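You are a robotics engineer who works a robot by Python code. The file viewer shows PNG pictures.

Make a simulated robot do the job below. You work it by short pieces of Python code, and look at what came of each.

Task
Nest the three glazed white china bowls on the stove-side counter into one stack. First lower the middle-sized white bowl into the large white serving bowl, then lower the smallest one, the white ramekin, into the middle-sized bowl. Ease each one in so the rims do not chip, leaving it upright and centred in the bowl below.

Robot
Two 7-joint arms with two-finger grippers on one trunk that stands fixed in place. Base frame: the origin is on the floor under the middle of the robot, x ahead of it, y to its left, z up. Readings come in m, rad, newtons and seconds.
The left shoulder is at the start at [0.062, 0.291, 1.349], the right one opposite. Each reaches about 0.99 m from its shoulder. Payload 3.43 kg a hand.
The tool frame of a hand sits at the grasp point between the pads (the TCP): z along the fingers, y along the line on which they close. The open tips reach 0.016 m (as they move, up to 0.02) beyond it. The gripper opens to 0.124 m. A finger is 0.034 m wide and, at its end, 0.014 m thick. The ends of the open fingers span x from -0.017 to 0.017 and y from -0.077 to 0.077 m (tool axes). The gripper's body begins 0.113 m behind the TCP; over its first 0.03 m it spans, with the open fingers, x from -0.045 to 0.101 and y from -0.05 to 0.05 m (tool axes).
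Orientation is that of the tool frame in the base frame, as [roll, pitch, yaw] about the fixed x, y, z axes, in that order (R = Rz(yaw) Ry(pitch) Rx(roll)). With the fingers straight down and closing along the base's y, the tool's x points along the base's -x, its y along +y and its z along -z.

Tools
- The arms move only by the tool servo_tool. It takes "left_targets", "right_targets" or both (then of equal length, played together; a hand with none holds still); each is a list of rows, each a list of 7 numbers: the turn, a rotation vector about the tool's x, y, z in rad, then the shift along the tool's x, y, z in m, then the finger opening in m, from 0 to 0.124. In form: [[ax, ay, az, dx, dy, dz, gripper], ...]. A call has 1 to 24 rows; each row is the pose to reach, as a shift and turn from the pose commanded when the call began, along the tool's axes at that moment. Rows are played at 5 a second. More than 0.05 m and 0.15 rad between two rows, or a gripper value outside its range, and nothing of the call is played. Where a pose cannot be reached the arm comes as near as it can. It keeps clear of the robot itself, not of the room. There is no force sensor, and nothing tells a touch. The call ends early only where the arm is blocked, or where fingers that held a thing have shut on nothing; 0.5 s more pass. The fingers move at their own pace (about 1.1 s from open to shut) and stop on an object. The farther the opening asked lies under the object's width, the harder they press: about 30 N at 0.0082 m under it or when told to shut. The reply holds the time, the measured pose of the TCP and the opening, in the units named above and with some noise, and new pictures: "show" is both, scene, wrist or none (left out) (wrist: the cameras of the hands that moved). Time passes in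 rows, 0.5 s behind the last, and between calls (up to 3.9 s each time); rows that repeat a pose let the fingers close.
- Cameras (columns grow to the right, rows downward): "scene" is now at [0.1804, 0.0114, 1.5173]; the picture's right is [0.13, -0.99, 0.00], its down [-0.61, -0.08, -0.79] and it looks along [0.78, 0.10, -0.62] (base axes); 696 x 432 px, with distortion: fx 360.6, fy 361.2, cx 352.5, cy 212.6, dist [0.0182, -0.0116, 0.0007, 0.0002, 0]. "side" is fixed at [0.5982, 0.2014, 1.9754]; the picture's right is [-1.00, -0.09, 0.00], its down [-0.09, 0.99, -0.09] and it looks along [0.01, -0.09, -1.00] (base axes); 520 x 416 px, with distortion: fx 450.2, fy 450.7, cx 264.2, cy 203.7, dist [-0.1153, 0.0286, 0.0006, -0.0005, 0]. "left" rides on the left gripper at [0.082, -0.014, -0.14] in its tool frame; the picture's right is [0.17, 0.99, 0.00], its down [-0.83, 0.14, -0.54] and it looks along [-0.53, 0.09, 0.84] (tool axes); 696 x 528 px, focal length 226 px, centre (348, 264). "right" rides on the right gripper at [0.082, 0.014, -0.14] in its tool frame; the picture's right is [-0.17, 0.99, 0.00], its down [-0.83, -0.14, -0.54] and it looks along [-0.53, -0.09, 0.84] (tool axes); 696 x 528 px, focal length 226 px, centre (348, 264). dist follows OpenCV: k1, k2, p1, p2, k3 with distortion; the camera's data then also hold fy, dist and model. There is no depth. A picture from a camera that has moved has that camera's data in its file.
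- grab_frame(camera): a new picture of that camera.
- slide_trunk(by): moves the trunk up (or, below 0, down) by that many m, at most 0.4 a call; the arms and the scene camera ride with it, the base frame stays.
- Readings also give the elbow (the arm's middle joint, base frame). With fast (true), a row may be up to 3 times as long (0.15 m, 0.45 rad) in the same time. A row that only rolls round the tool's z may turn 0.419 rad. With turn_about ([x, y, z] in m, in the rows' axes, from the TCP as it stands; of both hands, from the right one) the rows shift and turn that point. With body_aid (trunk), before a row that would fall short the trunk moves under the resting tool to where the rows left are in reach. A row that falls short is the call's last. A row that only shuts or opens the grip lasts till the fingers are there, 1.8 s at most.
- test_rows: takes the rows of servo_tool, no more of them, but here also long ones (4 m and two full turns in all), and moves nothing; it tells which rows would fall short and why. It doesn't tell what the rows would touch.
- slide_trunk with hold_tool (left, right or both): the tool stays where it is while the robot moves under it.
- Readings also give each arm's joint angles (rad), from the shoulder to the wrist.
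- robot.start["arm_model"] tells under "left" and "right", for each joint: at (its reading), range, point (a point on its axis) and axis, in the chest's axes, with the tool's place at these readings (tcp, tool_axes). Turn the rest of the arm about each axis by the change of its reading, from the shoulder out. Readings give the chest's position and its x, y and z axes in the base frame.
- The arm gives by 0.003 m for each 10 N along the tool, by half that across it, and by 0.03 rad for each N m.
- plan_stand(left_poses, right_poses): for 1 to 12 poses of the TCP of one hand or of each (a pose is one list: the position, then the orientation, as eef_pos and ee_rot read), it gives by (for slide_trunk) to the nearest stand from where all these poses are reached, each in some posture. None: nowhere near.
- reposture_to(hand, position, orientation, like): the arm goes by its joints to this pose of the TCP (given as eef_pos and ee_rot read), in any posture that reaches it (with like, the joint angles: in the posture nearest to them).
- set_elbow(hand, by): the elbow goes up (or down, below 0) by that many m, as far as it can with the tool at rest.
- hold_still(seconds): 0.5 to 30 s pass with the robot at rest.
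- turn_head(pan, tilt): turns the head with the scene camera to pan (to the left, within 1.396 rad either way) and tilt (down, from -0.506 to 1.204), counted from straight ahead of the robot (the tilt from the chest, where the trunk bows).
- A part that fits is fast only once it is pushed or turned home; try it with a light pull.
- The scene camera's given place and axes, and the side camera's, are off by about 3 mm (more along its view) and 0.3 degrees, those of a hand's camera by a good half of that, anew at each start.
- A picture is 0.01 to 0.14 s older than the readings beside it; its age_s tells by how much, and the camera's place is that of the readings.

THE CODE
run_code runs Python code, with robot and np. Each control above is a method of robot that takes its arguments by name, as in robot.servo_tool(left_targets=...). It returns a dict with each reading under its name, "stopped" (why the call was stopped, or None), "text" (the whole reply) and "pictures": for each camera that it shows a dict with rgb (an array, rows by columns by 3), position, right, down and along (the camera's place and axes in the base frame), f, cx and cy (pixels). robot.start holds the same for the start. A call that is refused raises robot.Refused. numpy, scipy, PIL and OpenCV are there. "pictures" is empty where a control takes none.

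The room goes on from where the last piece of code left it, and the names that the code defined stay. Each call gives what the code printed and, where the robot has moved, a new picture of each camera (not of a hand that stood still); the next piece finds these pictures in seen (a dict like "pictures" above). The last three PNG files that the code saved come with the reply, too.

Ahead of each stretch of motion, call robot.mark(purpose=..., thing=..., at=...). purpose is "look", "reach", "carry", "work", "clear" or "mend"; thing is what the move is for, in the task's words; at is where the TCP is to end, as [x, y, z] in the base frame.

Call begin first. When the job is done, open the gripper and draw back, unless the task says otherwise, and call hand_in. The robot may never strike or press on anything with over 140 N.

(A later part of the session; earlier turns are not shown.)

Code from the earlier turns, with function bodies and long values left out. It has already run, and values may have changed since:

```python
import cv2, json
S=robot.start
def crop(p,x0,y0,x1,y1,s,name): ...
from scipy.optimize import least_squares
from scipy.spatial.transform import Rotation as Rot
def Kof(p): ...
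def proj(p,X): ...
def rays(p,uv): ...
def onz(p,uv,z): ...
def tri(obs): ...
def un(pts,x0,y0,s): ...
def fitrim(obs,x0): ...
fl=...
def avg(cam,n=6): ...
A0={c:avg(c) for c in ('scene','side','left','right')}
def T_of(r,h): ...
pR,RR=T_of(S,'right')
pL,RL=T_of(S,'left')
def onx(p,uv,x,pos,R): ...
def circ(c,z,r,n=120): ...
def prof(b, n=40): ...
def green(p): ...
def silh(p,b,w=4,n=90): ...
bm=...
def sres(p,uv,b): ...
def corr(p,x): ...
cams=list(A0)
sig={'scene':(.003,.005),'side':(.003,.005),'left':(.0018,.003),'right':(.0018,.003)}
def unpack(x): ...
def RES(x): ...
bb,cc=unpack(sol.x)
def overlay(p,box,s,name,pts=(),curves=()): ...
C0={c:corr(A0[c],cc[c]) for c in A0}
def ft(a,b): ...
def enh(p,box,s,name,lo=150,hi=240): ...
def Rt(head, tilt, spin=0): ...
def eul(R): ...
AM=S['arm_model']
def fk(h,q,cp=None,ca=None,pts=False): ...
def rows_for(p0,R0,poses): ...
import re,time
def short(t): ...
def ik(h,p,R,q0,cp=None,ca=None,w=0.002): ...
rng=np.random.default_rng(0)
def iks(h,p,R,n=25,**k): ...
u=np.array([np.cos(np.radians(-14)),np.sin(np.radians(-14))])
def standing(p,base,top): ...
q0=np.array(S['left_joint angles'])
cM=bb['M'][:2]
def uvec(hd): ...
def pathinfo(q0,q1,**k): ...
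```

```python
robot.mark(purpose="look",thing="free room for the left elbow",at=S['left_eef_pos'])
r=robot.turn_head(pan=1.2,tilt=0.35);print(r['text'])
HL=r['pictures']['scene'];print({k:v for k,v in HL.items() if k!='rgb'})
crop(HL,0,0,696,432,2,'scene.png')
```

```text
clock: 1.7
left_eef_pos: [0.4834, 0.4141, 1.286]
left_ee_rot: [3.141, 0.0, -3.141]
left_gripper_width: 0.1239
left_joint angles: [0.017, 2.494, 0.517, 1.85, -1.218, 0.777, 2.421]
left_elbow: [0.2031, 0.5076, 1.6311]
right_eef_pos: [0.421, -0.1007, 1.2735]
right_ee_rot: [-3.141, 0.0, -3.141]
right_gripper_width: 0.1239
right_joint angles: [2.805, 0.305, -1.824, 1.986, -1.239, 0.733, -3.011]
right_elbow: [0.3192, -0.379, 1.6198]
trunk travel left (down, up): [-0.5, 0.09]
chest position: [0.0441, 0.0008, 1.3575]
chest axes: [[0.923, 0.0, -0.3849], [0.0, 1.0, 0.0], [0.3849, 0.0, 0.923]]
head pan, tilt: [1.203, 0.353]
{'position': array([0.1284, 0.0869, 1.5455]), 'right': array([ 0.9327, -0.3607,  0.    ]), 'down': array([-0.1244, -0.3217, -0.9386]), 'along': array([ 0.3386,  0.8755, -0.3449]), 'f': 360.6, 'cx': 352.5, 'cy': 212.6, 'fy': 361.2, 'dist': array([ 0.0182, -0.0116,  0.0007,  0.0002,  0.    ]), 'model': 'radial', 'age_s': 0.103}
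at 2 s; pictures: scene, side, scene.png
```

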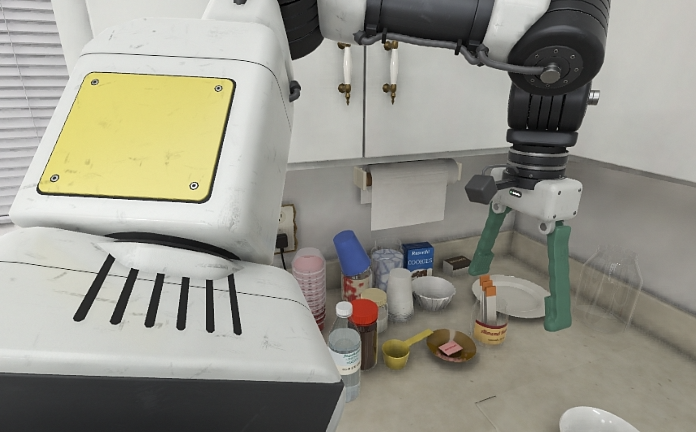

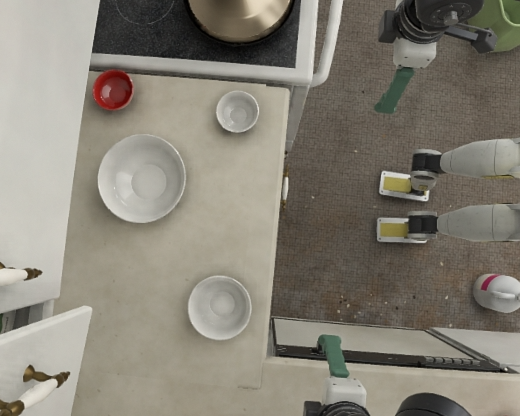

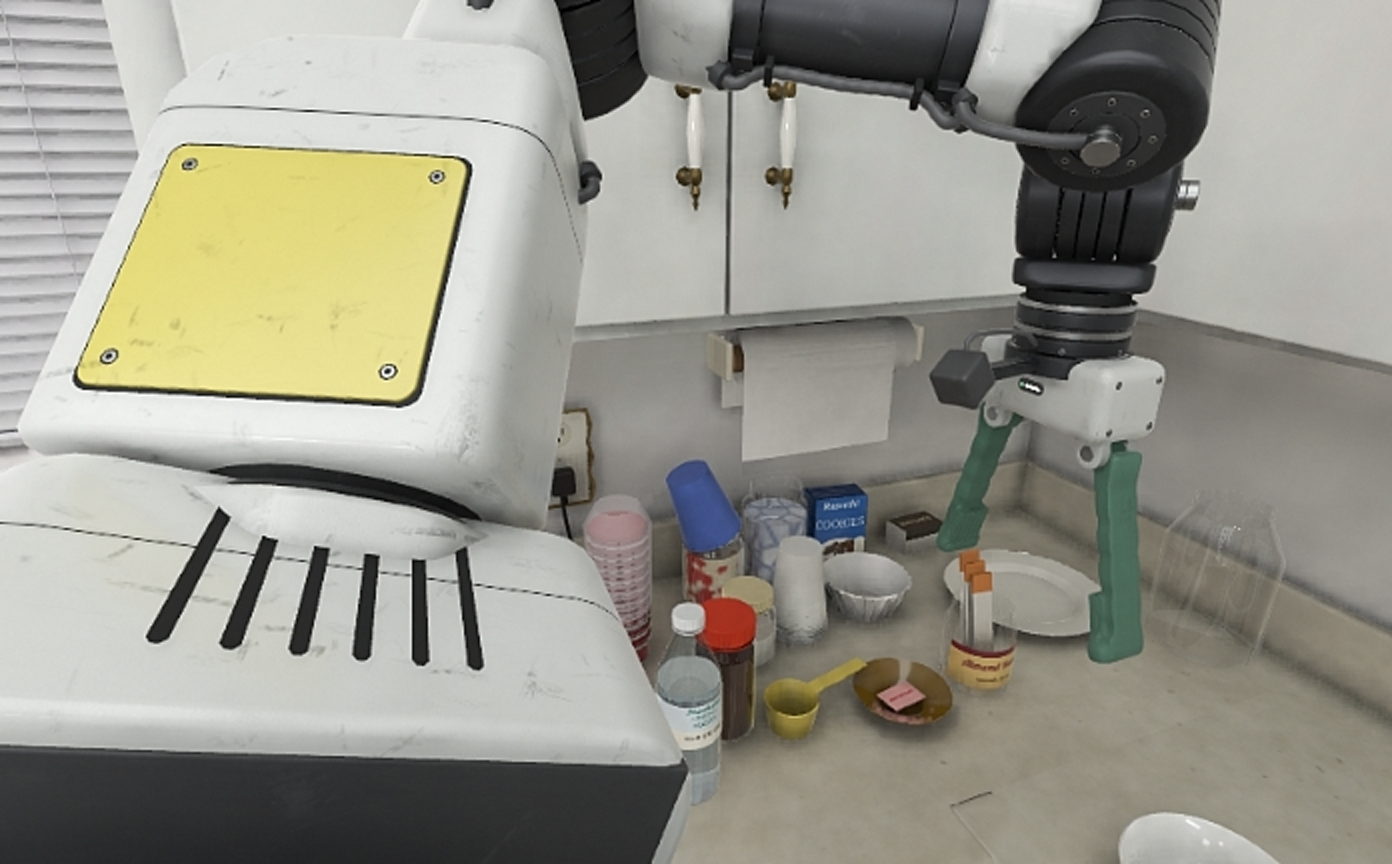

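```python
def fix(p,c):
    # carry the start correction over in the camera's own axes
    R0=np.array([A0[c][k] for k in ('right','down','along')]);R1=np.array([p[k] for k in ('right','down','along')])
    return corr(p,np.r_[R1.T@R0@cc[c][:3],R1.T@R0@cc[c][3:]])
H=fix(HL,'scene')
for z in (1.385,1.395,1.405): print(z,onz(H,un([(580,327),(728,314),(1010,295)],0,0,2),z).round(3).tolist(),onz(C0['scene'],[(243,17),(498,23)],z).round(3).tolist())
def ony(p,uv,y):
    t,D=rays(p,uv);return t+D*((y-t[1])/D[:,1])[:,None]
print('handles',ony(H,un([(695,208),(695,85),(787,208)],0,0,2),.72).round(3))
print('cab left end',ony(H,un([(175,50),(130,80)],0,0,2),.76).round(3))
print('cap',tri([(H,un([(688,610)],0,0,2)[0]),(C0['left'],(612,92))]))
for hd,tilt,spin in ((-14,22,90),(0,22,90),(10,22,90)):
  for p in ([.55,.3,1.25],[.58,.3,1.2],[.58,.36,1.15],[.6,.36,1.08],[.55,.25,1.2],[.5,.3,1.15]):
    for seed in ([2.9,.6,-2.4,1.8,-1,.3,.7],[2.2,.7,-1.7,1.8,-1.3,.1,.7],[1.2,.7,-1.,1.8,-1.3,-.5,.3]):
        q,e=ik('left',np.array(p),Rt(hd,tilt,spin),np.array(seed))
        print(hd,p,round(e,3),q.round(2),fk('left',q,pts=True)[2][3].round(2),list(map(float,pathinfo(q0,q).values())))
```

```text
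1.385 [[0.277, 0.846, 1.385], [0.452, 0.857, 1.385], [0.85, 0.842, 1.385]] [[0.951, 0.334, 1.385], [0.955, -0.154, 1.385]]
1.395 [[0.268, 0.8, 1.395], [0.432, 0.809, 1.395], [0.806, 0.796, 1.395]] [[0.893, 0.31, 1.395], [0.897, -0.142, 1.395]]
1.405 [[0.259, 0.753, 1.405], [0.412, 0.762, 1.405], [0.761, 0.749, 1.405]] [[0.835, 0.286, 1.405], [0.838, -0.129, 1.405]]
handles [[0.361 0.72  1.511]
 [0.362 0.72  1.61 ]
 [0.453 0.72  1.509]]
cab left end [[-0.015  0.76   1.622]
 [-0.046  0.76   1.602]]
cap (array([0.33357159, 0.66803889, 1.1316541 ]), [array([0.2, 0.3]), array([ 1. , -0.3])])
-14 [0.55, 0.3, 1.25] 0.0 [ 2.95  0.76 -2.27  2.08 -1.05  0.28  1.02] [0.24 0.54 1.59] [0.175, 1.168, 0.57, 0.55, 0.68, 1.35, 0.65]
-14 [0.55, 0.3, 1.25] 0.0 [ 2.57  0.87 -1.72  2.05 -1.45  0.18  0.96] [0.29 0.56 1.5 ] [0.184, 1.169, 0.578, 0.55, 0.68, 1.35, 0.64]
-14 [0.55, 0.3, 1.25] 0.0 [ 2.57  0.87 -1.72  2.05 -1.45  0.18  0.96] [0.29 0.56 1.5 ] [0.184, 1.169, 0.578, 0.55, 0.68, 1.35, 0.64]
-14 [0.58, 0.3, 1.2] 0.0 [ 2.85  0.71 -2.36  2.03 -0.93  0.19  1.  ] [0.27 0.52 1.57] [0.184, 1.131, 0.576, 0.58, 0.68, 1.34, 0.65]
-14 [0.58, 0.3, 1.2] 0.0 [ 2.38  0.86 -1.64  1.98 -1.44  0.05  0.9 ] [0.32 0.56 1.46] [0.199, 1.132, 0.589, 0.58, 0.68, 1.33, 0.65]
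-14 [0.58, 0.3, 1.2] 0.0 [ 2.37  0.86 -1.63  1.98 -1.45  0.04  0.9 ] [0.32 0.56 1.46] [0.199, 1.132, 0.589, 0.58, 0.68, 1.33, 0.65]
-14 [0.58, 0.36, 1.15] 0.0 [ 2.81  0.84 -2.46  2.02 -0.89  0.11  0.85] [0.26 0.56 1.54] [0.208, 1.093, 0.592, 0.58, 0.68, 1.34, 0.66]
-14 [0.58, 0.36, 1.15] 0.0 [ 2.3   1.   -1.69  1.98 -1.37 -0.03  0.74] [0.28 0.6  1.42] [0.222, 1.104, 0.607, 0.58, 0.68, 1.34, 0.65]
-14 [0.58, 0.36, 1.15] 0.0 [ 2.19  1.01 -1.53  1.97 -1.45 -0.06  0.73] [0.29 0.6  1.4 ] [0.222, 1.106, 0.607, 0.58, 0.68, 1.33, 0.65]
-14 [0.6, 0.36, 1.08] 0.0 [ 2.64  0.81 -2.48  1.96 -0.78 -0.    0.81] [0.3  0.56 1.5 ] [0.223, 1.037, 0.602, 0.6, 0.68, 1.33, 0.67]
-14 [0.6, 0.36, 1.08] 0.0 [ 2.17  0.98 -1.75  1.91 -1.23 -0.14  0.67] [0.3  0.6  1.39] [0.24, 1.05, 0.62, 0.6, 0.68, 1.33, 0.66]
-14 [0.6, 0.36, 1.08] 0.0 [ 1.86  0.98 -1.31  1.89 -1.45 -0.23  0.62] [0.3  0.59 1.33] [0.242, 1.055, 0.622, 0.6, 0.68, 1.3, 0.65]
-14 [0.55, 0.25, 1.2] 0.0 [ 2.86  0.63 -2.3   2.13 -0.93  0.16  1.18] [0.28 0.5  1.59] [0.169, 1.144, 0.563, 0.55, 0.68, 1.34, 0.64]
-14 [0.55, 0.25, 1.2] 0.0 [ 2.4   0.77 -1.63  2.1  -1.45  0.05  1.1 ] [0.33 0.54 1.47] [0.185, 1.135, 0.573, 0.55, 0.68, 1.33, 0.63]
-14 [0.55, 0.25, 1.2] 0.0 [ 2.4   0.77 -1.63  2.1  -1.45  0.05  1.1 ] [0.33 0.54 1.47] [0.185, 1.135, 0.573, 0.55, 0.68, 1.33, 0.63]
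-14 [0.5, 0.3, 1.15] 0.0 [ 2.88  0.79 -2.41  2.32 -0.92  0.01  1.14] [0.26 0.55 1.56] [0.186, 1.116, 0.569, 0.5, 0.68, 1.34, 0.63]
-14 [0.5, 0.3, 1.15] 0.0 [ 2.34  0.97 -1.66  2.31 -1.42 -0.04  1.11] [0.29 0.59 1.44] [0.199, 1.113, 0.574, 0.5, 0.68, 1.34, 0.61]
-14 [0.5, 0.3, 1.15] 0.0 [ 2.3   0.97 -1.61  2.31 -1.45 -0.04  1.11] [0.29 0.59 1.43] [0.199, 1.113, 0.573, 0.5, 0.68, 1.34, 0.61]
0 [0.55, 0.3, 1.25] 0.0 [ 2.95  0.68 -2.26  2.09 -1.1   0.25  1.31] [0.25 0.52 1.6 ] [0.174, 1.161, 0.568, 0.55, 0.68, 1.35, 0.65]
0 [0.55, 0.3, 1.25] 0.0 [ 2.64  0.79 -1.81  2.06 -1.45  0.17  1.26] [0.3  0.54 1.53] [0.184, 1.16, 0.576, 0.55, 0.68, 1.34, 0.64]
0 [0.55, 0.3, 1.25] 0.0 [ 2.64  0.79 -1.81  2.06 -1.45  0.17  1.26] [0.3  0.54 1.53] [0.184, 1.16, 0.576, 0.55, 0.68, 1.34, 0.64]
0 [0.58, 0.3, 1.2] 0.0 [ 2.85  0.64 -2.34  2.04 -1.    0.16  1.29] [0.29 0.5  1.58] [0.184, 1.124, 0.575, 0.58, 0.68, 1.34, 0.65]
0 [0.58, 0.3, 1.2] 0.0 [ 2.46  0.79 -1.75  2.   -1.45  0.03  1.2 ] [0.32 0.54 1.48] [0.201, 1.122, 0.589, 0.58, 0.68, 1.33, 0.65]
0 [0.58, 0.3, 1.2] 0.0 [ 2.46  0.79 -1.75  2.   -1.45  0.03  1.2 ] [0.32 0.54 1.48] [0.201, 1.122, 0.589, 0.58, 0.68, 1.33, 0.65]
0 [0.58, 0.36, 1.15] 0.0 [ 2.8   0.77 -2.44  2.04 -0.95  0.05  1.15] [0.28 0.55 1.55] [0.208, 1.085, 0.59, 0.58, 0.68, 1.34, 0.66]
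0 [0.58, 0.36, 1.15] 0.0 [ 2.31  0.95 -1.7   2.   -1.43 -0.09  1.05] [0.3  0.59 1.43] [0.226, 1.095, 0.607, 0.58, 0.68, 1.34, 0.65]
0 [0.58, 0.36, 1.15] 0.0 [ 2.29  0.95 -1.68  2.   -1.45 -0.09  1.05] [0.3  0.59 1.43] [0.226, 1.095, 0.607, 0.58, 0.68, 1.33, 0.65]
0 [0.6, 0.36, 1.08] 0.0 [ 2.62  0.75 -2.46  1.97 -0.85 -0.06  1.11] [0.31 0.54 1.51] [0.225, 1.028, 0.601, 0.6, 0.68, 1.33, 0.66]
0 [0.6, 0.36, 1.08] 0.0 [ 2.18  0.93 -1.76  1.93 -1.3  -0.21  0.98] [0.31 0.58 1.4 ] [0.245, 1.042, 0.621, 0.6, 0.68, 1.32, 0.66]
0 [0.6, 0.36, 1.08] 0.0 [ 1.99  0.93 -1.48  1.91 -1.45 -0.27  0.95] [0.32 0.58 1.36] [0.249, 1.044, 0.623, 0.6, 0.68, 1.31, 0.65]
0 [0.55, 0.25, 1.2] 0.0 [ 2.85  0.55 -2.28  2.13 -0.99  0.15  1.47] [0.29 0.47 1.6 ] [0.169, 1.139, 0.561, 0.55, 0.68, 1.33, 0.64]
0 [0.55, 0.25, 1.2] 0.0 [ 2.48  0.69 -1.74  2.1  -1.45  0.04  1.41] [0.34 0.51 1.5 ] [0.185, 1.128, 0.571, 0.55, 0.68, 1.33, 0.63]
0 [0.55, 0.25, 1.2] 0.0 [ 2.48  0.69 -1.74  2.1  -1.45  0.04  1.41] [0.34 0.51 1.5 ] [0.185, 1.128, 0.571, 0.55, 0.68, 1.33, 0.63]
0 [0.5, 0.3, 1.15] 0.0 [ 2.87  0.7  -2.4   2.34 -0.97 -0.02  1.47] [0.27 0.52 1.58] [0.184, 1.11, 0.565, 0.5, 0.68, 1.34, 0.63]
0 [0.5, 0.3, 1.15] 0.0 [ 2.42  0.88 -1.75  2.32 -1.45 -0.06  1.44] [0.31 0.57 1.46] [0.201, 1.104, 0.572, 0.5, 0.68, 1.34, 0.62]
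0 [0.5, 0.3, 1.15] 0.0 [ 2.42  0.88 -1.75  2.32 -1.45 -0.06  1.44] [0.31 0.57 1.46] [0.201, 1.104, 0.572, 0.5, 0.68, 1.34, 0.62]
10 [0.55, 0.3, 1.25] 0.0 [ 2.95  0.62 -2.27  2.08 -1.13  0.26  1.51] [0.26 0.5  1.61] [0.172, 1.156, 0.566, 0.55, 0.68, 1.34, 0.64]
10 [0.55, 0.3, 1.25] 0.0 [ 2.69  0.73 -1.88  2.06 -1.45  0.17  1.46] [0.3  0.53 1.55] [0.184, 1.154, 0.574, 0.55, 0.68, 1.34, 0.64]
10 [0.55, 0.3, 1.25] 0.0 [ 2.69  0.73 -1.88  2.06 -1.45  0.17  1.46] [0.3  0.53 1.55] [0.184, 1.154, 0.574, 0.55, 0.68, 1.34, 0.64]
10 [0.58, 0.3, 1.2] 0.0 [ 2.84  0.59 -2.33  2.03 -1.05  0.15  1.49] [0.29 0.49 1.59] [0.184, 1.118, 0.574, 0.58, 0.68, 1.33, 0.65]
10 [0.58, 0.3, 1.2] 0.0 [ 2.51  0.73 -1.83  1.99 -1.45  0.03  1.41] [0.33 0.52 1.5 ] [0.201, 1.115, 0.587, 0.58, 0.68, 1.33, 0.65]
10 [0.58, 0.3, 1.2] 0.0 [ 2.51  0.73 -1.83  1.99 -1.45  0.03  1.41] [0.33 0.52 1.5 ] [0.201, 1.115, 0.587, 0.58, 0.68, 1.33, 0.65]
10 [0.58, 0.36, 1.15] 0.0 [ 2.79  0.72 -2.43  2.04 -1.    0.04  1.36] [0.29 0.53 1.56] [0.209, 1.079, 0.589, 0.58, 0.68, 1.34, 0.66]
10 [0.58, 0.36, 1.15] 0.0 [ 2.37  0.89 -1.78  2.   -1.45 -0.1   1.27] [0.31 0.57 1.45] [0.228, 1.086, 0.605, 0.58, 0.68, 1.33, 0.65]
10 [0.58, 0.36, 1.15] 0.0 [ 2.37  0.89 -1.78  2.   -1.45 -0.1   1.27] [0.31 0.57 1.45] [0.228, 1.086, 0.605, 0.58, 0.68, 1.33, 0.65]
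10 [0.6, 0.36, 1.08] 0.0 [ 2.61  0.7  -2.44  1.97 -0.91 -0.08  1.33] [0.32 0.52 1.52] [0.225, 1.022, 0.599, 0.6, 0.68, 1.32, 0.66]
10 [0.6, 0.36, 1.08] 0.0 [ 2.19  0.88 -1.77  1.93 -1.36 -0.24  1.21] [0.33 0.57 1.4 ] [0.248, 1.034, 0.621, 0.6, 0.68, 1.32, 0.66]
10 [0.6, 0.36, 1.08] 0.0 [ 2.08  0.89 -1.62  1.92 -1.45 -0.27  1.19] [0.33 0.57 1.38] [0.252, 1.036, 0.623, 0.6, 0.68, 1.31, 0.66]
10 [0.55, 0.25, 1.2] 0.0 [ 2.85  0.49 -2.27  2.12 -1.04  0.16  1.67] [0.3  0.45 1.61] [0.169, 1.134, 0.559, 0.55, 0.68, 1.33, 0.64]
10 [0.55, 0.25, 1.2] 0.0 [ 2.53  0.63 -1.81  2.09 -1.45  0.06  1.61] [0.34 0.49 1.52] [0.185, 1.123, 0.569, 0.55, 0.68, 1.32, 0.63]
10 [0.55, 0.25, 1.2] 0.0 [ 2.53  0.63 -1.81  2.09 -1.45  0.06  1.61] [0.34 0.49 1.52] [0.185, 1.123, 0.569, 0.55, 0.68, 1.32, 0.63]
10 [0.5, 0.3, 1.15] 0.0 [ 2.86  0.63 -2.39  2.33 -1.   -0.01  1.69] [0.28 0.5  1.59] [0.183, 1.107, 0.562, 0.5, 0.68, 1.34, 0.63]
10 [0.5, 0.3, 1.15] 0.0 [ 2.48  0.8  -1.84  2.32 -1.45 -0.05  1.67] [0.32 0.55 1.48] [0.201, 1.098, 0.57, 0.5, 0.68, 1.33, 0.62]
10 [0.5, 0.3, 1.15] 0.0 [ 2.48  0.8  -1.84  2.32 -1.45 -0.05  1.67] [0.32 0.55 1.48] [0.201, 1.098, 0.57, 0.5, 0.68, 1.33, 0.62]
at 2 s; pictures: none, as the robot has not moved
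```

```python
Cm=np.array(S['chest axes']).T
_,_,JP=fk('left',q0,pts=True)
def axdist(p,uv,pt,ax):
    t,D=rays(p,uv);n=np.cross(D,ax);n/=np.linalg.norm(n,axis=1)[:,None];return np.abs(n@(pt-t)).round(3),np.linalg.norm(np.cross(D,pt-t),axis=1).round(3)
print('elbow',axdist(H,un([(590,118),(620,108),(645,85),(410,30),(425,0)],0,0,2),JP[3],Cm@np.array(AM['left']['axis'][3])),proj(H,JP[3])*2)
print('wrist',axdist(H,un([(1218,50),(1205,130),(1100,190),(1200,195)],0,0,2),JP[5],Cm@np.array(AM['left']['axis'][5])),proj(H,JP[4:])*2)
pA=np.array([.56,.33,1.25]);RA=Rt(-10,21,90)
qA,e=ik('left',pA,RA,np.array([2.8,.8,-2.1,2.0,-1.2,.2,1.0]));print(qA.round(3),e,pathinfo(q0,qA))
hand=np.array([[0,.077,.016],[0,-.077,.016],[.101,-.014,-.113],[0,.06,-.113],[0,-.06,-.113]])
for s in np.linspace(0,1,11):
    p,R,J=fk('left',q0+(qA-q0)*s,pts=True);X=p+hand@R.T
    print(round(s,1),p.round(3),'elbow',J[3].round(3),'j5',J[4].round(3),'j6',J[5].round(3),'bottle',np.linalg.norm(X-[.333,.668,1.135],axis=1).min().round(3),'low',X[:,2].min().round(3))
```

```text
elbow (array([0.008, 0.028, 0.044, 0.072, 0.06 ]), array([0.066, 0.068, 0.067, 0.072, 0.06 ])) [[546.23248499 -19.84734854]]
wrist (array([0.069, 0.032, 0.002, 0.   ]), array([0.083, 0.058, 0.006, 0.053])) [[1107.07987028   69.69780173]
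 [1087.92847374  193.38760884]
 [1070.91642315  291.54101636]]
[ 2.836  0.831 -2.121  2.013 -1.225  0.262  0.973] 1.3160831957733808e-06 {'dev': np.float64(0.188), 'zmin': np.float64(1.161), 'ymax': np.float64(0.581), 'xmax': np.float64(0.56), 'Ey': np.float64(0.68), 'Ez': np.float64(1.35), 'Wy': np.float64(0.66)}
0.0 [0.485 0.413 1.286] elbow [0.205 0.511 1.634] j5 [0.443 0.377 1.588] j6 [0.485 0.414 1.531] bottle 0.27 low 1.27
0.1 [0.455 0.509 1.306] elbow [0.119 0.566 1.616] j5 [0.383 0.483 1.606] j6 [0.423 0.523 1.548] bottle 0.209 low 1.285
0.2 [0.423 0.566 1.288] elbow [0.055 0.612 1.566] j5 [0.327 0.569 1.584] j6 [0.365 0.604 1.523] bottle 0.155 low 1.259
0.3 [0.41  0.581 1.246] elbow [0.022 0.646 1.498] j5 [0.296 0.623 1.534] j6 [0.334 0.648 1.469] bottle 0.113 low 1.209
0.4 [0.423 0.555 1.201] elbow [0.027 0.668 1.429] j5 [0.298 0.643 1.477] j6 [0.339 0.654 1.409] bottle 0.121 low 1.159
0.5 [0.453 0.5   1.171] elbow [0.064 0.677 1.375] j5 [0.33  0.628 1.434] j6 [0.372 0.625 1.366] bottle 0.132 low 1.129
0.6 [0.486 0.431 1.161] elbow [0.121 0.673 1.35 ] j5 [0.375 0.585 1.417] j6 [0.417 0.57  1.351] bottle 0.16 low 1.126
0.7 [0.512 0.366 1.168] elbow [0.184 0.658 1.361] j5 [0.416 0.523 1.43 ] j6 [0.456 0.502 1.364] bottle 0.215 low 1.144
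0.8 [0.53  0.32  1.184] elbow [0.236 0.632 1.404] j5 [0.44  0.454 1.462] j6 [0.479 0.435 1.395] bottle 0.272 low 1.166
0.9 [0.545 0.306 1.209] elbow [0.263 0.598 1.473] j5 [0.443 0.39  1.503] j6 [0.484 0.379 1.435] bottle 0.322 low 1.176
1.0 [0.56 0.33 1.25] elbow [0.256 0.558 1.553] j5 [0.428 0.341 1.545] j6 [0.474 0.345 1.479] bottle 0.368 low 1.207
at 2 s; pictures: none, as the robot has not moved
```

```python
for p in ([.52,.3,1.16],[.53,.3,1.17],[.54,.28,1.16],[.52,.32,1.17],[.55,.27,1.15],[.51,.31,1.17],[.53,.28,1.165]):
    q,e=ik('left',np.array(p),RA,np.array([2.8,.8,-2.3,2.2,-1.0,.1,1.1]))
    F=[fk('left',q0+(q-q0)*s,pts=True) for s in np.linspace(0,1,31)]
    print(p,q.round(2),list(map(float,pathinfo(q0,q).values())),'bottle',round(min(np.linalg.norm(f[0]+hand@f[1].T-[.333,.668,1.135],axis=1).min() for f in F),3),'handle',round(min(np.linalg.norm(f[2][5]-[.37,.74,1.51]) for f in F),3))
```

```text
[0.52, 0.3, 1.16] [ 2.81  0.79 -2.3   2.24 -1.02  0.05  1.19] [0.187, 1.117, 0.572, 0.52, 0.68, 1.34, 0.63] bottle 0.096 handle 0.127
[0.53, 0.3, 1.17] [ 2.8   0.78 -2.27  2.2  -1.03  0.08  1.16] [0.186, 1.122, 0.572, 0.53, 0.68, 1.34, 0.64] bottle 0.098 handle 0.124
[0.54, 0.28, 1.16] [ 2.78  0.7  -2.3   2.18 -0.98  0.07  1.2 ] [0.184, 1.115, 0.57, 0.54, 0.68, 1.34, 0.64] bottle 0.101 handle 0.125
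[0.52, 0.32, 1.17] [ 2.83  0.84 -2.29  2.23 -1.05  0.08  1.12] [0.19, 1.122, 0.575, 0.52, 0.68, 1.35, 0.64] bottle 0.094 handle 0.124
[0.55, 0.27, 1.15] [ 2.75  0.67 -2.3   2.15 -0.95  0.05  1.21] [0.185, 1.107, 0.571, 0.55, 0.68, 1.33, 0.64] bottle 0.102 handle 0.125
[0.51, 0.31, 1.17] [ 2.84  0.83 -2.29  2.27 -1.05  0.08  1.17] [0.187, 1.126, 0.571, 0.51, 0.68, 1.35, 0.63] bottle 0.095 handle 0.127
[0.53, 0.28, 1.165] [ 2.79  0.72 -2.27  2.21 -1.01  0.07  1.22] [0.182, 1.121, 0.569, 0.53, 0.68, 1.34, 0.63] bottle 0.101 handle 0.126
at 2 s; pictures: none, as the robot has not moved
```

```python
pA=np.array([.53,.30,1.16])
qA,e=ik('left',pA,RA,np.array([2.75,.8,-2.25,2.2,-1.0,.1,1.1]));print(qA.round(3),pathinfo(q0,qA))
robot.mark(purpose="reach",thing="middle-sized white bowl",at=[0.615,0.363,0.982])
r=robot.reposture_to(hand='left',position=pA.tolist(),orientation=eul(RA),like=qA.tolist());print(r['text'])
```

```text
[ 2.77   0.789 -2.262  2.209 -1.038  0.055  1.161] {'dev': np.float64(0.189), 'zmin': np.float64(1.115), 'ymax': np.float64(0.574), 'xmax': np.float64(0.53), 'Ey': np.float64(0.68), 'Ez': np.float64(1.34), 'Wy': np.float64(0.64)}
clock: 10.4
left_eef_pos: [0.5301, 0.2995, 1.1603]
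left_ee_rot: [2.774, 0.001, 1.396]
left_gripper_width: 0.1239
left_joint angles: [2.681, 0.838, -2.119, 2.204, -1.147, 0.04, 1.145]
left_elbow: [0.2869, 0.558, 1.518]
right_eef_pos: [0.4209, -0.1006, 1.2736]
right_ee_rot: [-3.141, 0.0, -3.141]
right_gripper_width: 0.1239
right_joint angles: [2.808, 0.305, -1.824, 1.984, -1.241, 0.735, -3.011]
right_elbow: [0.3235, -0.3758, 1.6217]
trunk travel left (down, up): [-0.5, 0.09]
chest position: [0.0441, 0.0001, 1.3551]
chest axes: [[0.9224, 0.0, -0.3861], [0.0, 1.0, 0.0], [0.3861, 0.0, 0.9224]]
head pan, tilt: [1.203, 0.353]
at 10 s; pictures: scene, left, side
```

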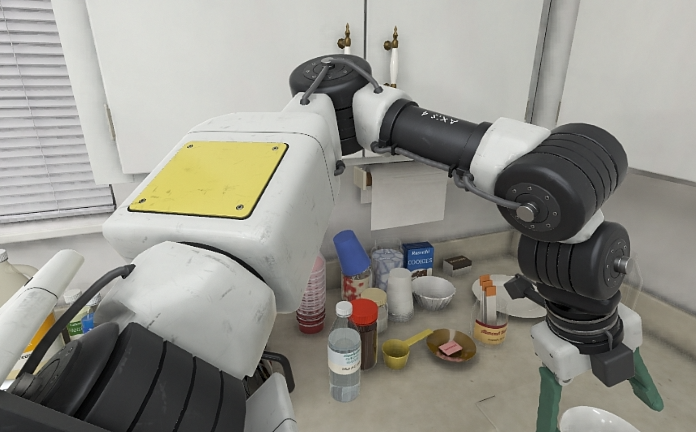

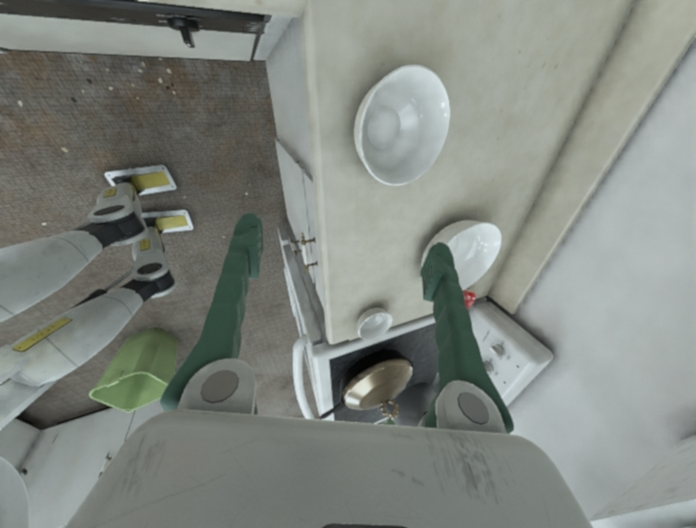

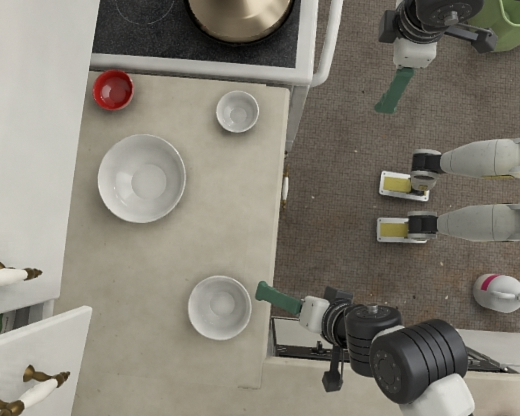

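```python
A1={'left':avg('left')}
robot.mark(purpose="reach",thing="middle-sized white bowl",at=[0.615,0.363,0.982])
r=robot.turn_head(pan=0.12,tilt=0.62)
r=robot.slide_trunk(by=-0.10);print(r['text'])
```

```text
clock: 13.9
left_eef_pos: [0.5289, 0.3016, 1.0626]
left_ee_rot: [2.773, -0.001, 1.396]
left_gripper_width: 0.1239
left_joint angles: [2.513, 0.93, -1.644, 2.272, -1.463, 0.007, 1.176]
left_elbow: [0.3215, 0.5771, 1.3434]
right_eef_pos: [0.4209, -0.1022, 1.1756]
right_ee_rot: [3.141, 0.003, 3.14]
right_gripper_width: 0.1239
right_joint angles: [2.803, 0.335, -1.571, 2.033, -1.463, 0.686, -2.974]
right_elbow: [0.3747, -0.3863, 1.4832]
trunk travel left (down, up): [-0.4, 0.19]
chest position: [0.0684, -0.0, 1.2546]
chest axes: [[0.8591, 0.0, -0.5117], [0.0, 1.0, 0.0001], [0.5117, -0.0001, 0.8591]]
head pan, tilt: [0.12, 0.62]
at 14 s; pictures: scene, right, left, side
```

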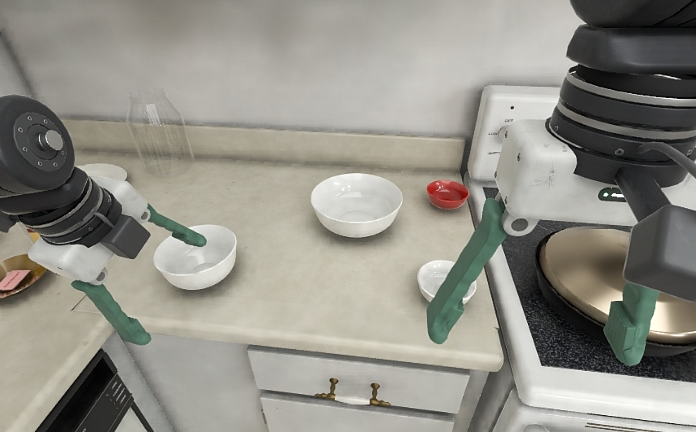

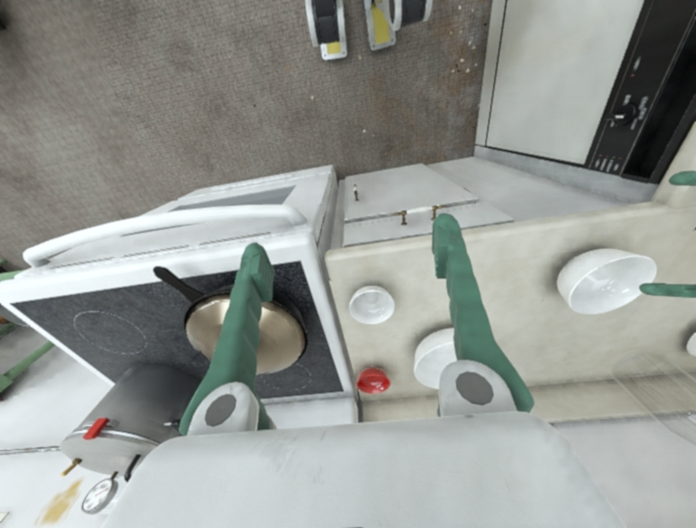

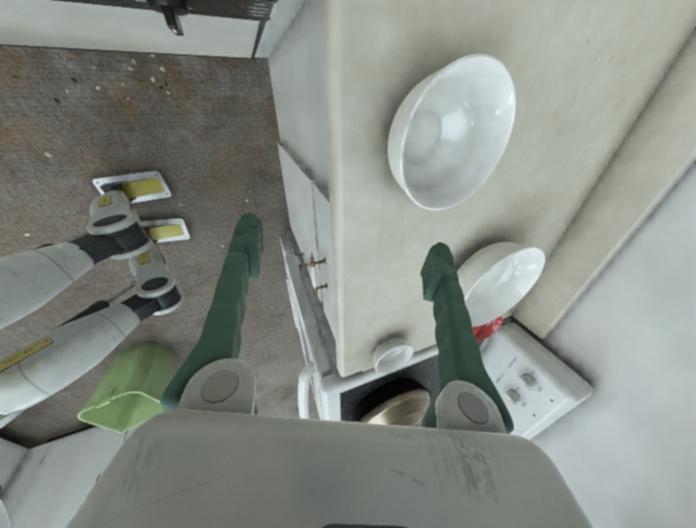

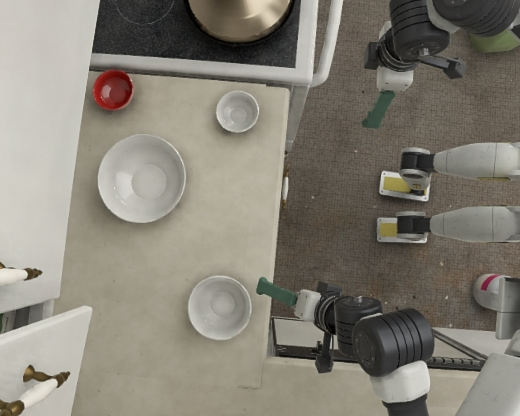

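```python
last=r
A2={c:avg(c) for c in ('scene','left','right')}
def corc(p,x):
    R1=np.array([p[k] for k in ('right','down','along')]);return corr(p,np.r_[R1.T@x[:3],R1.T@x[3:]])
CX={}
for c in cams:
    R0=np.array([A0[c][k] for k in ('right','down','along')]);CX[c]=np.r_[R0@cc[c][:3],R0@cc[c][3:]]
VIEWS=[]
def addviews(A,ks='LMS'):
    for c,p in A.items():
        d={}
        for k in ks:
            uv=silh(corc(p,CX[c]),bb[k],w=3)
            if len(uv)>10: d[k]=uv;print(c,k,len(uv),sres(corc(p,CX[c]),uv,bb[k]).std().round(2),end='; ')
        VIEWS.append((c,p,d))
    print()
for A in (A0,A1,A2): addviews(A)
def bundle():
    global bb,CX
    def RES(x):
        b_,c_=unpack(x);r=[]
        for c,p,d in VIEWS:
            q=corc(p,c_[c])
            for k,uv in d.items(): r.append(sres(q,uv,b_[k])/0.7)
        for c in cams: r+= [c_[c][:3]/sig[c][0]/[1,1,1.5],c_[c][3:]/sig[c][1]]
        for k in b_: r.append((b_[k][4:7]-bm[k][4:7])/0.15)
        return np.concatenate(r)
    s=least_squares(RES,np.r_[np.concatenate([bb[k][:7] for k in bm]),np.concatenate([CX[c] for c in cams])],loss='soft_l1',f_scale=1,x_scale=0.01)
    bb,CX=unpack(s.x)
    for k in bb: print(k,bb[k].round(4))
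    for c in CX: print(c,CX[c].round(4))
    print([(c,k,float(sres(corc(p,CX[c]),uv,bb[k]).std().round(2))) for c,p,d in VIEWS for k,uv in d.items()])
bundle()
C0={c:corc(A0[c],CX[c]) for c in A0}
print('speck',tri([(C0['scene'],un([(503,470)],180,175,6)[0]),(C0['side'],un([(467,918)],70,50,4)[0])]))
print('corner',tri([(C0['side'],un([(402,432)],160,280,4)[0]),(C0['scene'],un([(238,619)],0,0,2)[0])]))
print('corner2',tri([(C0['side'],un([(783,140)],70,50,4)[0]),(C0['scene'],un([(965,657)],0,0,2)[0])]))
for k in fl:
    def f(x):
        return np.concatenate([np.linalg.norm(onz(C0[c],uv,x[0])[:,:2]-bb[k][:2],axis=1)-x[1] for c,uv in fl[k].items()])
    s=least_squares(f,[.92,.03]);print('floor',k,s.x.round(4),s.fun.std().round(4))
enh(A2['left'],(370,40,540,220),6,'left.png',120,230)
```

```text
scene L 90 0.18; scene M 90 0.18; scene S 69 0.19; side L 90 0.15; side M 90 0.14; side S 90 0.13; left L 49 0.19; left M 90 0.21; left S 89 0.27; right L 52 0.11; right M 90 0.16; right S 90 0.16; 
left L 55 1.39; left M 76 1.37; left S 65 1.15; 
scene L 90 0.28; scene M 79 0.23; scene S 41 0.48; left L 64 1.07; left M 69 1.28; left S 79 0.88; right L 39 0.24; right M 83 0.46; right S 90 0.52; 
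L [ 0.884   0.0866  0.9921  0.0998  0.3284 -0.3622  0.7708  0.078 ]
M [ 0.6826  0.3535  0.988   0.0698  0.3276 -0.3688  0.9166  0.075 ]
S [ 0.6875 -0.093   0.9579  0.05    0.3041 -0.1916  0.5158  0.042 ]
scene [-0.002  -0.0027  0.0049  0.006  -0.0025 -0.0003]
side [ 0.0002  0.002  -0.0002 -0.0042  0.      0.0019]
left [0.0022 0.0011 0.0002 0.0013 0.0009 0.0028]
right [-0.0004  0.001   0.0011  0.0023  0.0023  0.0006]
[('scene', 'L', 0.13), ('scene', 'M', 0.15), ('scene', 'S', 0.17), ('side', 'L', 0.16), ('side', 'M', 0.13), ('side', 'S', 0.15), ('left', 'L', 0.19), ('left', 'M', 0.22), ('left', 'S', 0.3), ('right', 'L', 0.14), ('right', 'M', 0.22), ('right', 'S', 0.28), ('left', 'L', 0.5), ('left', 'M', 0.51), ('left', 'S', 0.85), ('scene', 'L', 0.2), ('scene', 'M', 0.14), ('scene', 'S', 0.44), ('left', 'L', 0.54), ('left', 'M', 0.43), ('left', 'S', 0.89), ('right', 'L', 0.25), ('right', 'M', 0.21), ('right', 'S', 0.23)]
speck (array([0.77144639, 0.30684234, 0.91685566]), [array([ 0.2, -0.1]), array([0. , 0.2])])
corner (array([0.57672174, 0.54079684, 0.91843308]), [array([0.1, 0.1]), array([ 0.2, -0.1])])
corner2 (array([ 0.6294148 , -0.17649922,  0.91561379]), [array([-0., -0.]), array([-0., -0.])])
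floor L [0.9234 0.0416] 0.001
floor M [0.9228 0.0283] 0.0006
floor S [0.9244 0.0194] 0.0018
at 14 s; pictures: left.png
```

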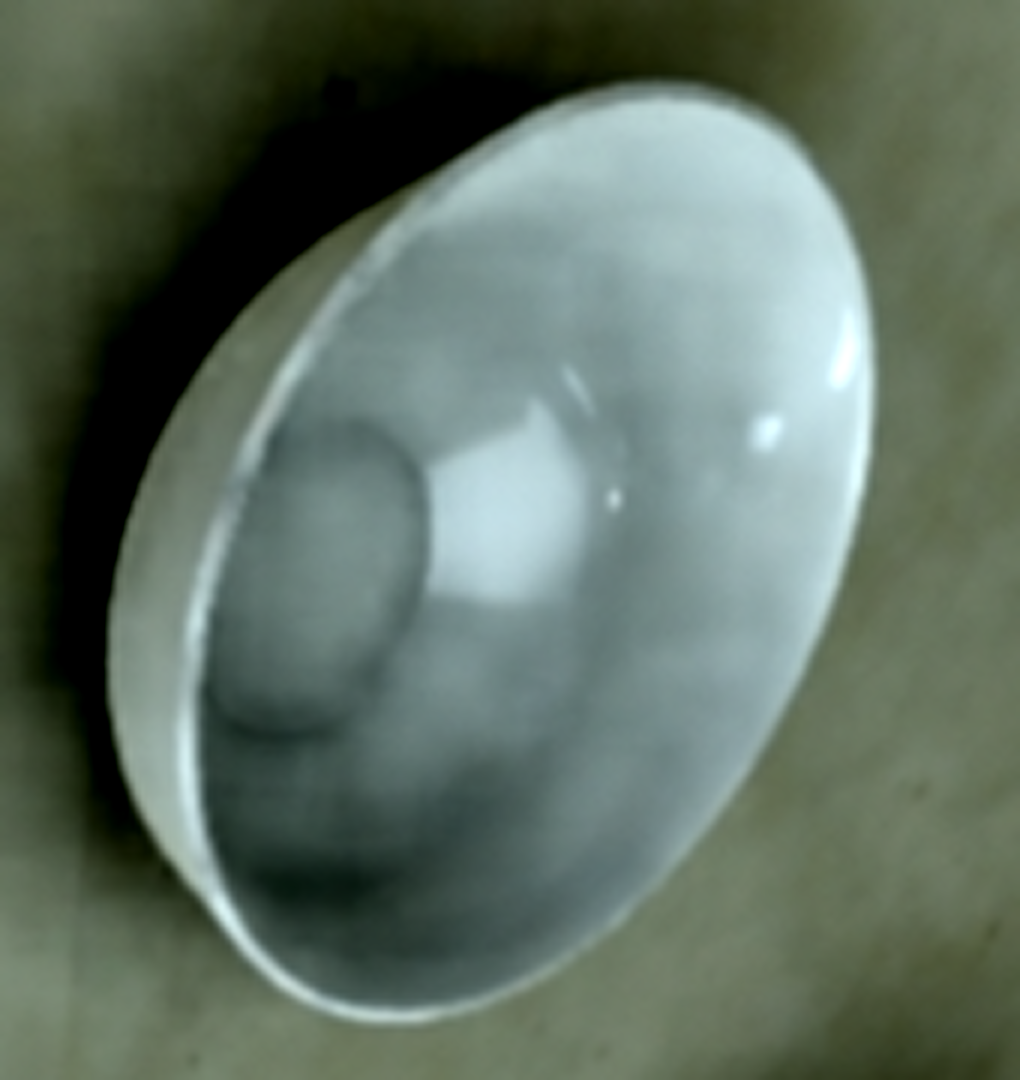

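```python
from scipy.spatial.transform import Slerp
from scipy.special import comb
def ease(n): 
    t=np.arange(1,n+1)/n;return 0.5-0.5*np.cos(np.pi*t)
def bez(P,s):
    P=np.array(P,float);n=len(P)-1;t=np.linspace(0,1,400)[:,None]
    C=sum(comb(n,i)*t**i*(1-t)**(n-i)*P[i] for i in range(n+1));L=np.r_[0,np.cumsum(np.linalg.norm(np.diff(C,axis=0),axis=1))]
    return np.c_[[np.interp(np.array(s)*L[-1],L,C[:,j]) for j in range(3)]].T
def path(P,R0,R1,g0,g1,n):
    s=ease(n);X=bez(P,s);Rs=Slerp([0,1],Rot.from_matrix([R0,R1]))(s).as_matrix()
    return [(X[i],Rs[i],g0+(g1-g0)*s[i]) for i in range(n)]
def go(poses,base=None,test=False):
    global last,cmd
    p0,R0=base if base is not None else T_of(last,'left')
    rows=rows_for(p0,R0,poses)
    if test: return robot.test_rows(left_targets=rows)['text']
    last=robot.servo_tool(left_targets=rows);cmd=poses[-1][:2]
    p,R=T_of(last,'left')
    print('stopped',last['stopped'],'t',last['clock'],'p',p,'err',(p-poses[-1][0]).round(4),Rot.from_matrix(R@poses[-1][1].T).as_rotvec().round(3),'g',last['left_gripper_width'],'q',last['left_joint angles'],'elbow',last['left_elbow'])
    extra=[l for l in last['text'].split('\n') if not re.match(r'(clock|left_|right_|trunk|chest|head)',l)]
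    if extra: print(extra)
u=uvec(-10);cM=np.array([.6823,.3525]);cL=cM+[.2016,-.2669]
pG=np.r_[cM,.988-.017]-u*.0634-RA[:,2]*.0108
wall=-u*np.sin(np.radians(14))+np.array([0,0,np.cos(np.radians(14))])
pPre=pG+wall*.036
p0,R0=T_of(last,'left')
pl=path([p0,p0+[.04,.035,0],pPre+wall*.03,pPre],R0,RA,.124,.032,9)
pP=pG+np.r_[cL-cM,.0075]
print(pG,pPre,pP)
print(go(pl+[(pG,RA,.032),(pG+[0,0,.09],RA,0),(pP+[0,0,.09],RA,0),(pP,RA,0)],test=True))
robot.mark(purpose="reach",thing="middle-sized white bowl",at=pG.tolist())
go(pl)
```

```text
[0.61605161 0.36418138 0.98108267] [0.60747474 0.36569371 1.01601331] [0.81765161 0.09728138 0.98858267]
every row is in reach
stopped None t 15.9 p [0.6084 0.3641 1.0128] err [ 0.0009 -0.0016 -0.0032] [ 0.002  0.004 -0.005] g 0.0317 q [2.538, 0.969, -1.93, 1.969, -1.225, -0.042, 0.813] elbow [0.312, 0.5913, 1.3341]
["left joints allow a turn about the tool's z of: [3.84, -2.094]"]
at 16 s; pictures: scene, left, side
```

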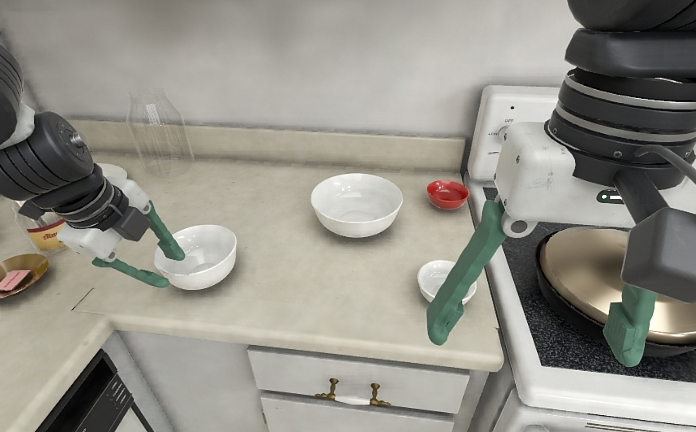

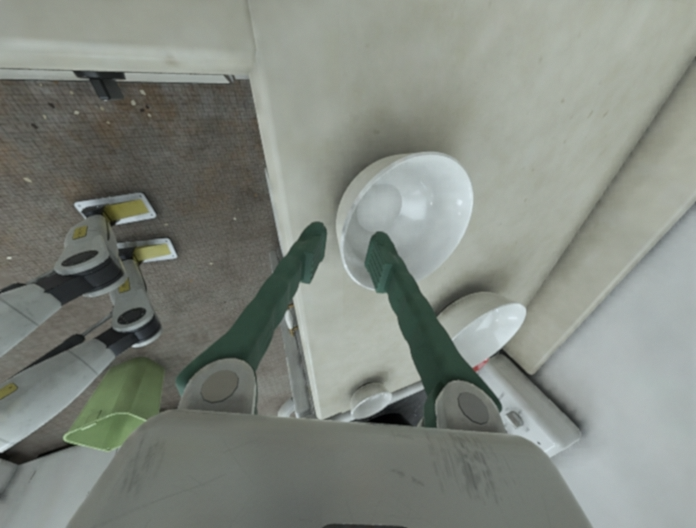

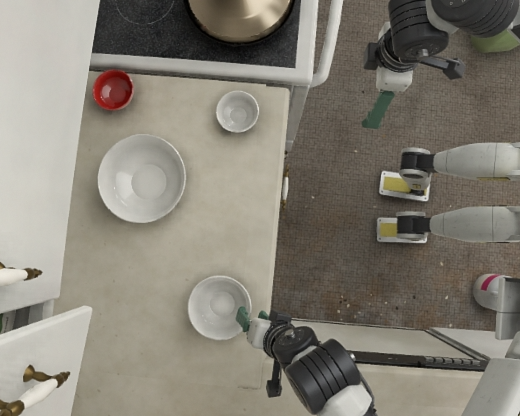

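```python
rw=rows_for(p0,R0,[pl[-1]])[0]
cmd=(pA-[0,0,.1]+RA@np.array(rw[3:6]),RA@Rot.from_rotvec(rw[:3]).as_matrix());print(cmd[0])
A3={c:avg(c) for c in ('scene','left','right','side')}
p3,R3=T_of(last,'left')
def fitpos(p,k,b0=None,w=3):
    b0=bb[k] if b0 is None else b0
    uv=silh(p,b0,w=w)
    s=least_squares(lambda x:sres(p,uv,np.r_[x,b0[3:]]),b0[:3],loss='soft_l1',f_scale=.5,x_scale=.01);return s.x.round(4),s.fun.std().round(2)
print(fitpos(corc(A3['left'],CX['left']),'M'),fitpos(A3['left'],'M'))
def fingers(g):
    out=[]
    for sg in (1,-1):
        y=g/2+.007;z=-.1085+np.sqrt(.1222**2-(y-.0355)**2);a=np.linspace(0,2*np.pi,24)
        for x in (-.015,.015): out.append(np.c_[np.full(24,x),sg*y+.007*np.cos(a),z+.007*np.sin(a)])
    return np.vstack(out)
F=p3+fingers(.0317)@R3.T
overlay(corc(A3['left'],CX['left']),(270,140,490,330),6,'left.png',curves=[F,circ(bb['M'],bb['M'][2],bb['M'][3]-.002)])
overlay(corc(A3['scene'],CX['scene']),(80,190,250,305),8,'scene.png',curves=[F,circ(bb['M'],bb['M'][2],bb['M'][3]-.002)])
overlay(corc(A3['right'],CX['right']),(540,180,696,330),7,'right.png',curves=[F,circ(bb['M'],bb['M'][2],bb['M'][3]-.002)])
```

```text
[0.60845433 0.36408532 1.01319933]
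(array([0.6842, 0.3529, 0.9879]), np.float64(0.38)) (array([0.6821, 0.3537, 0.9865]), np.float64(0.38))
at 16 s; pictures: left.png, scene.png, right.png
```

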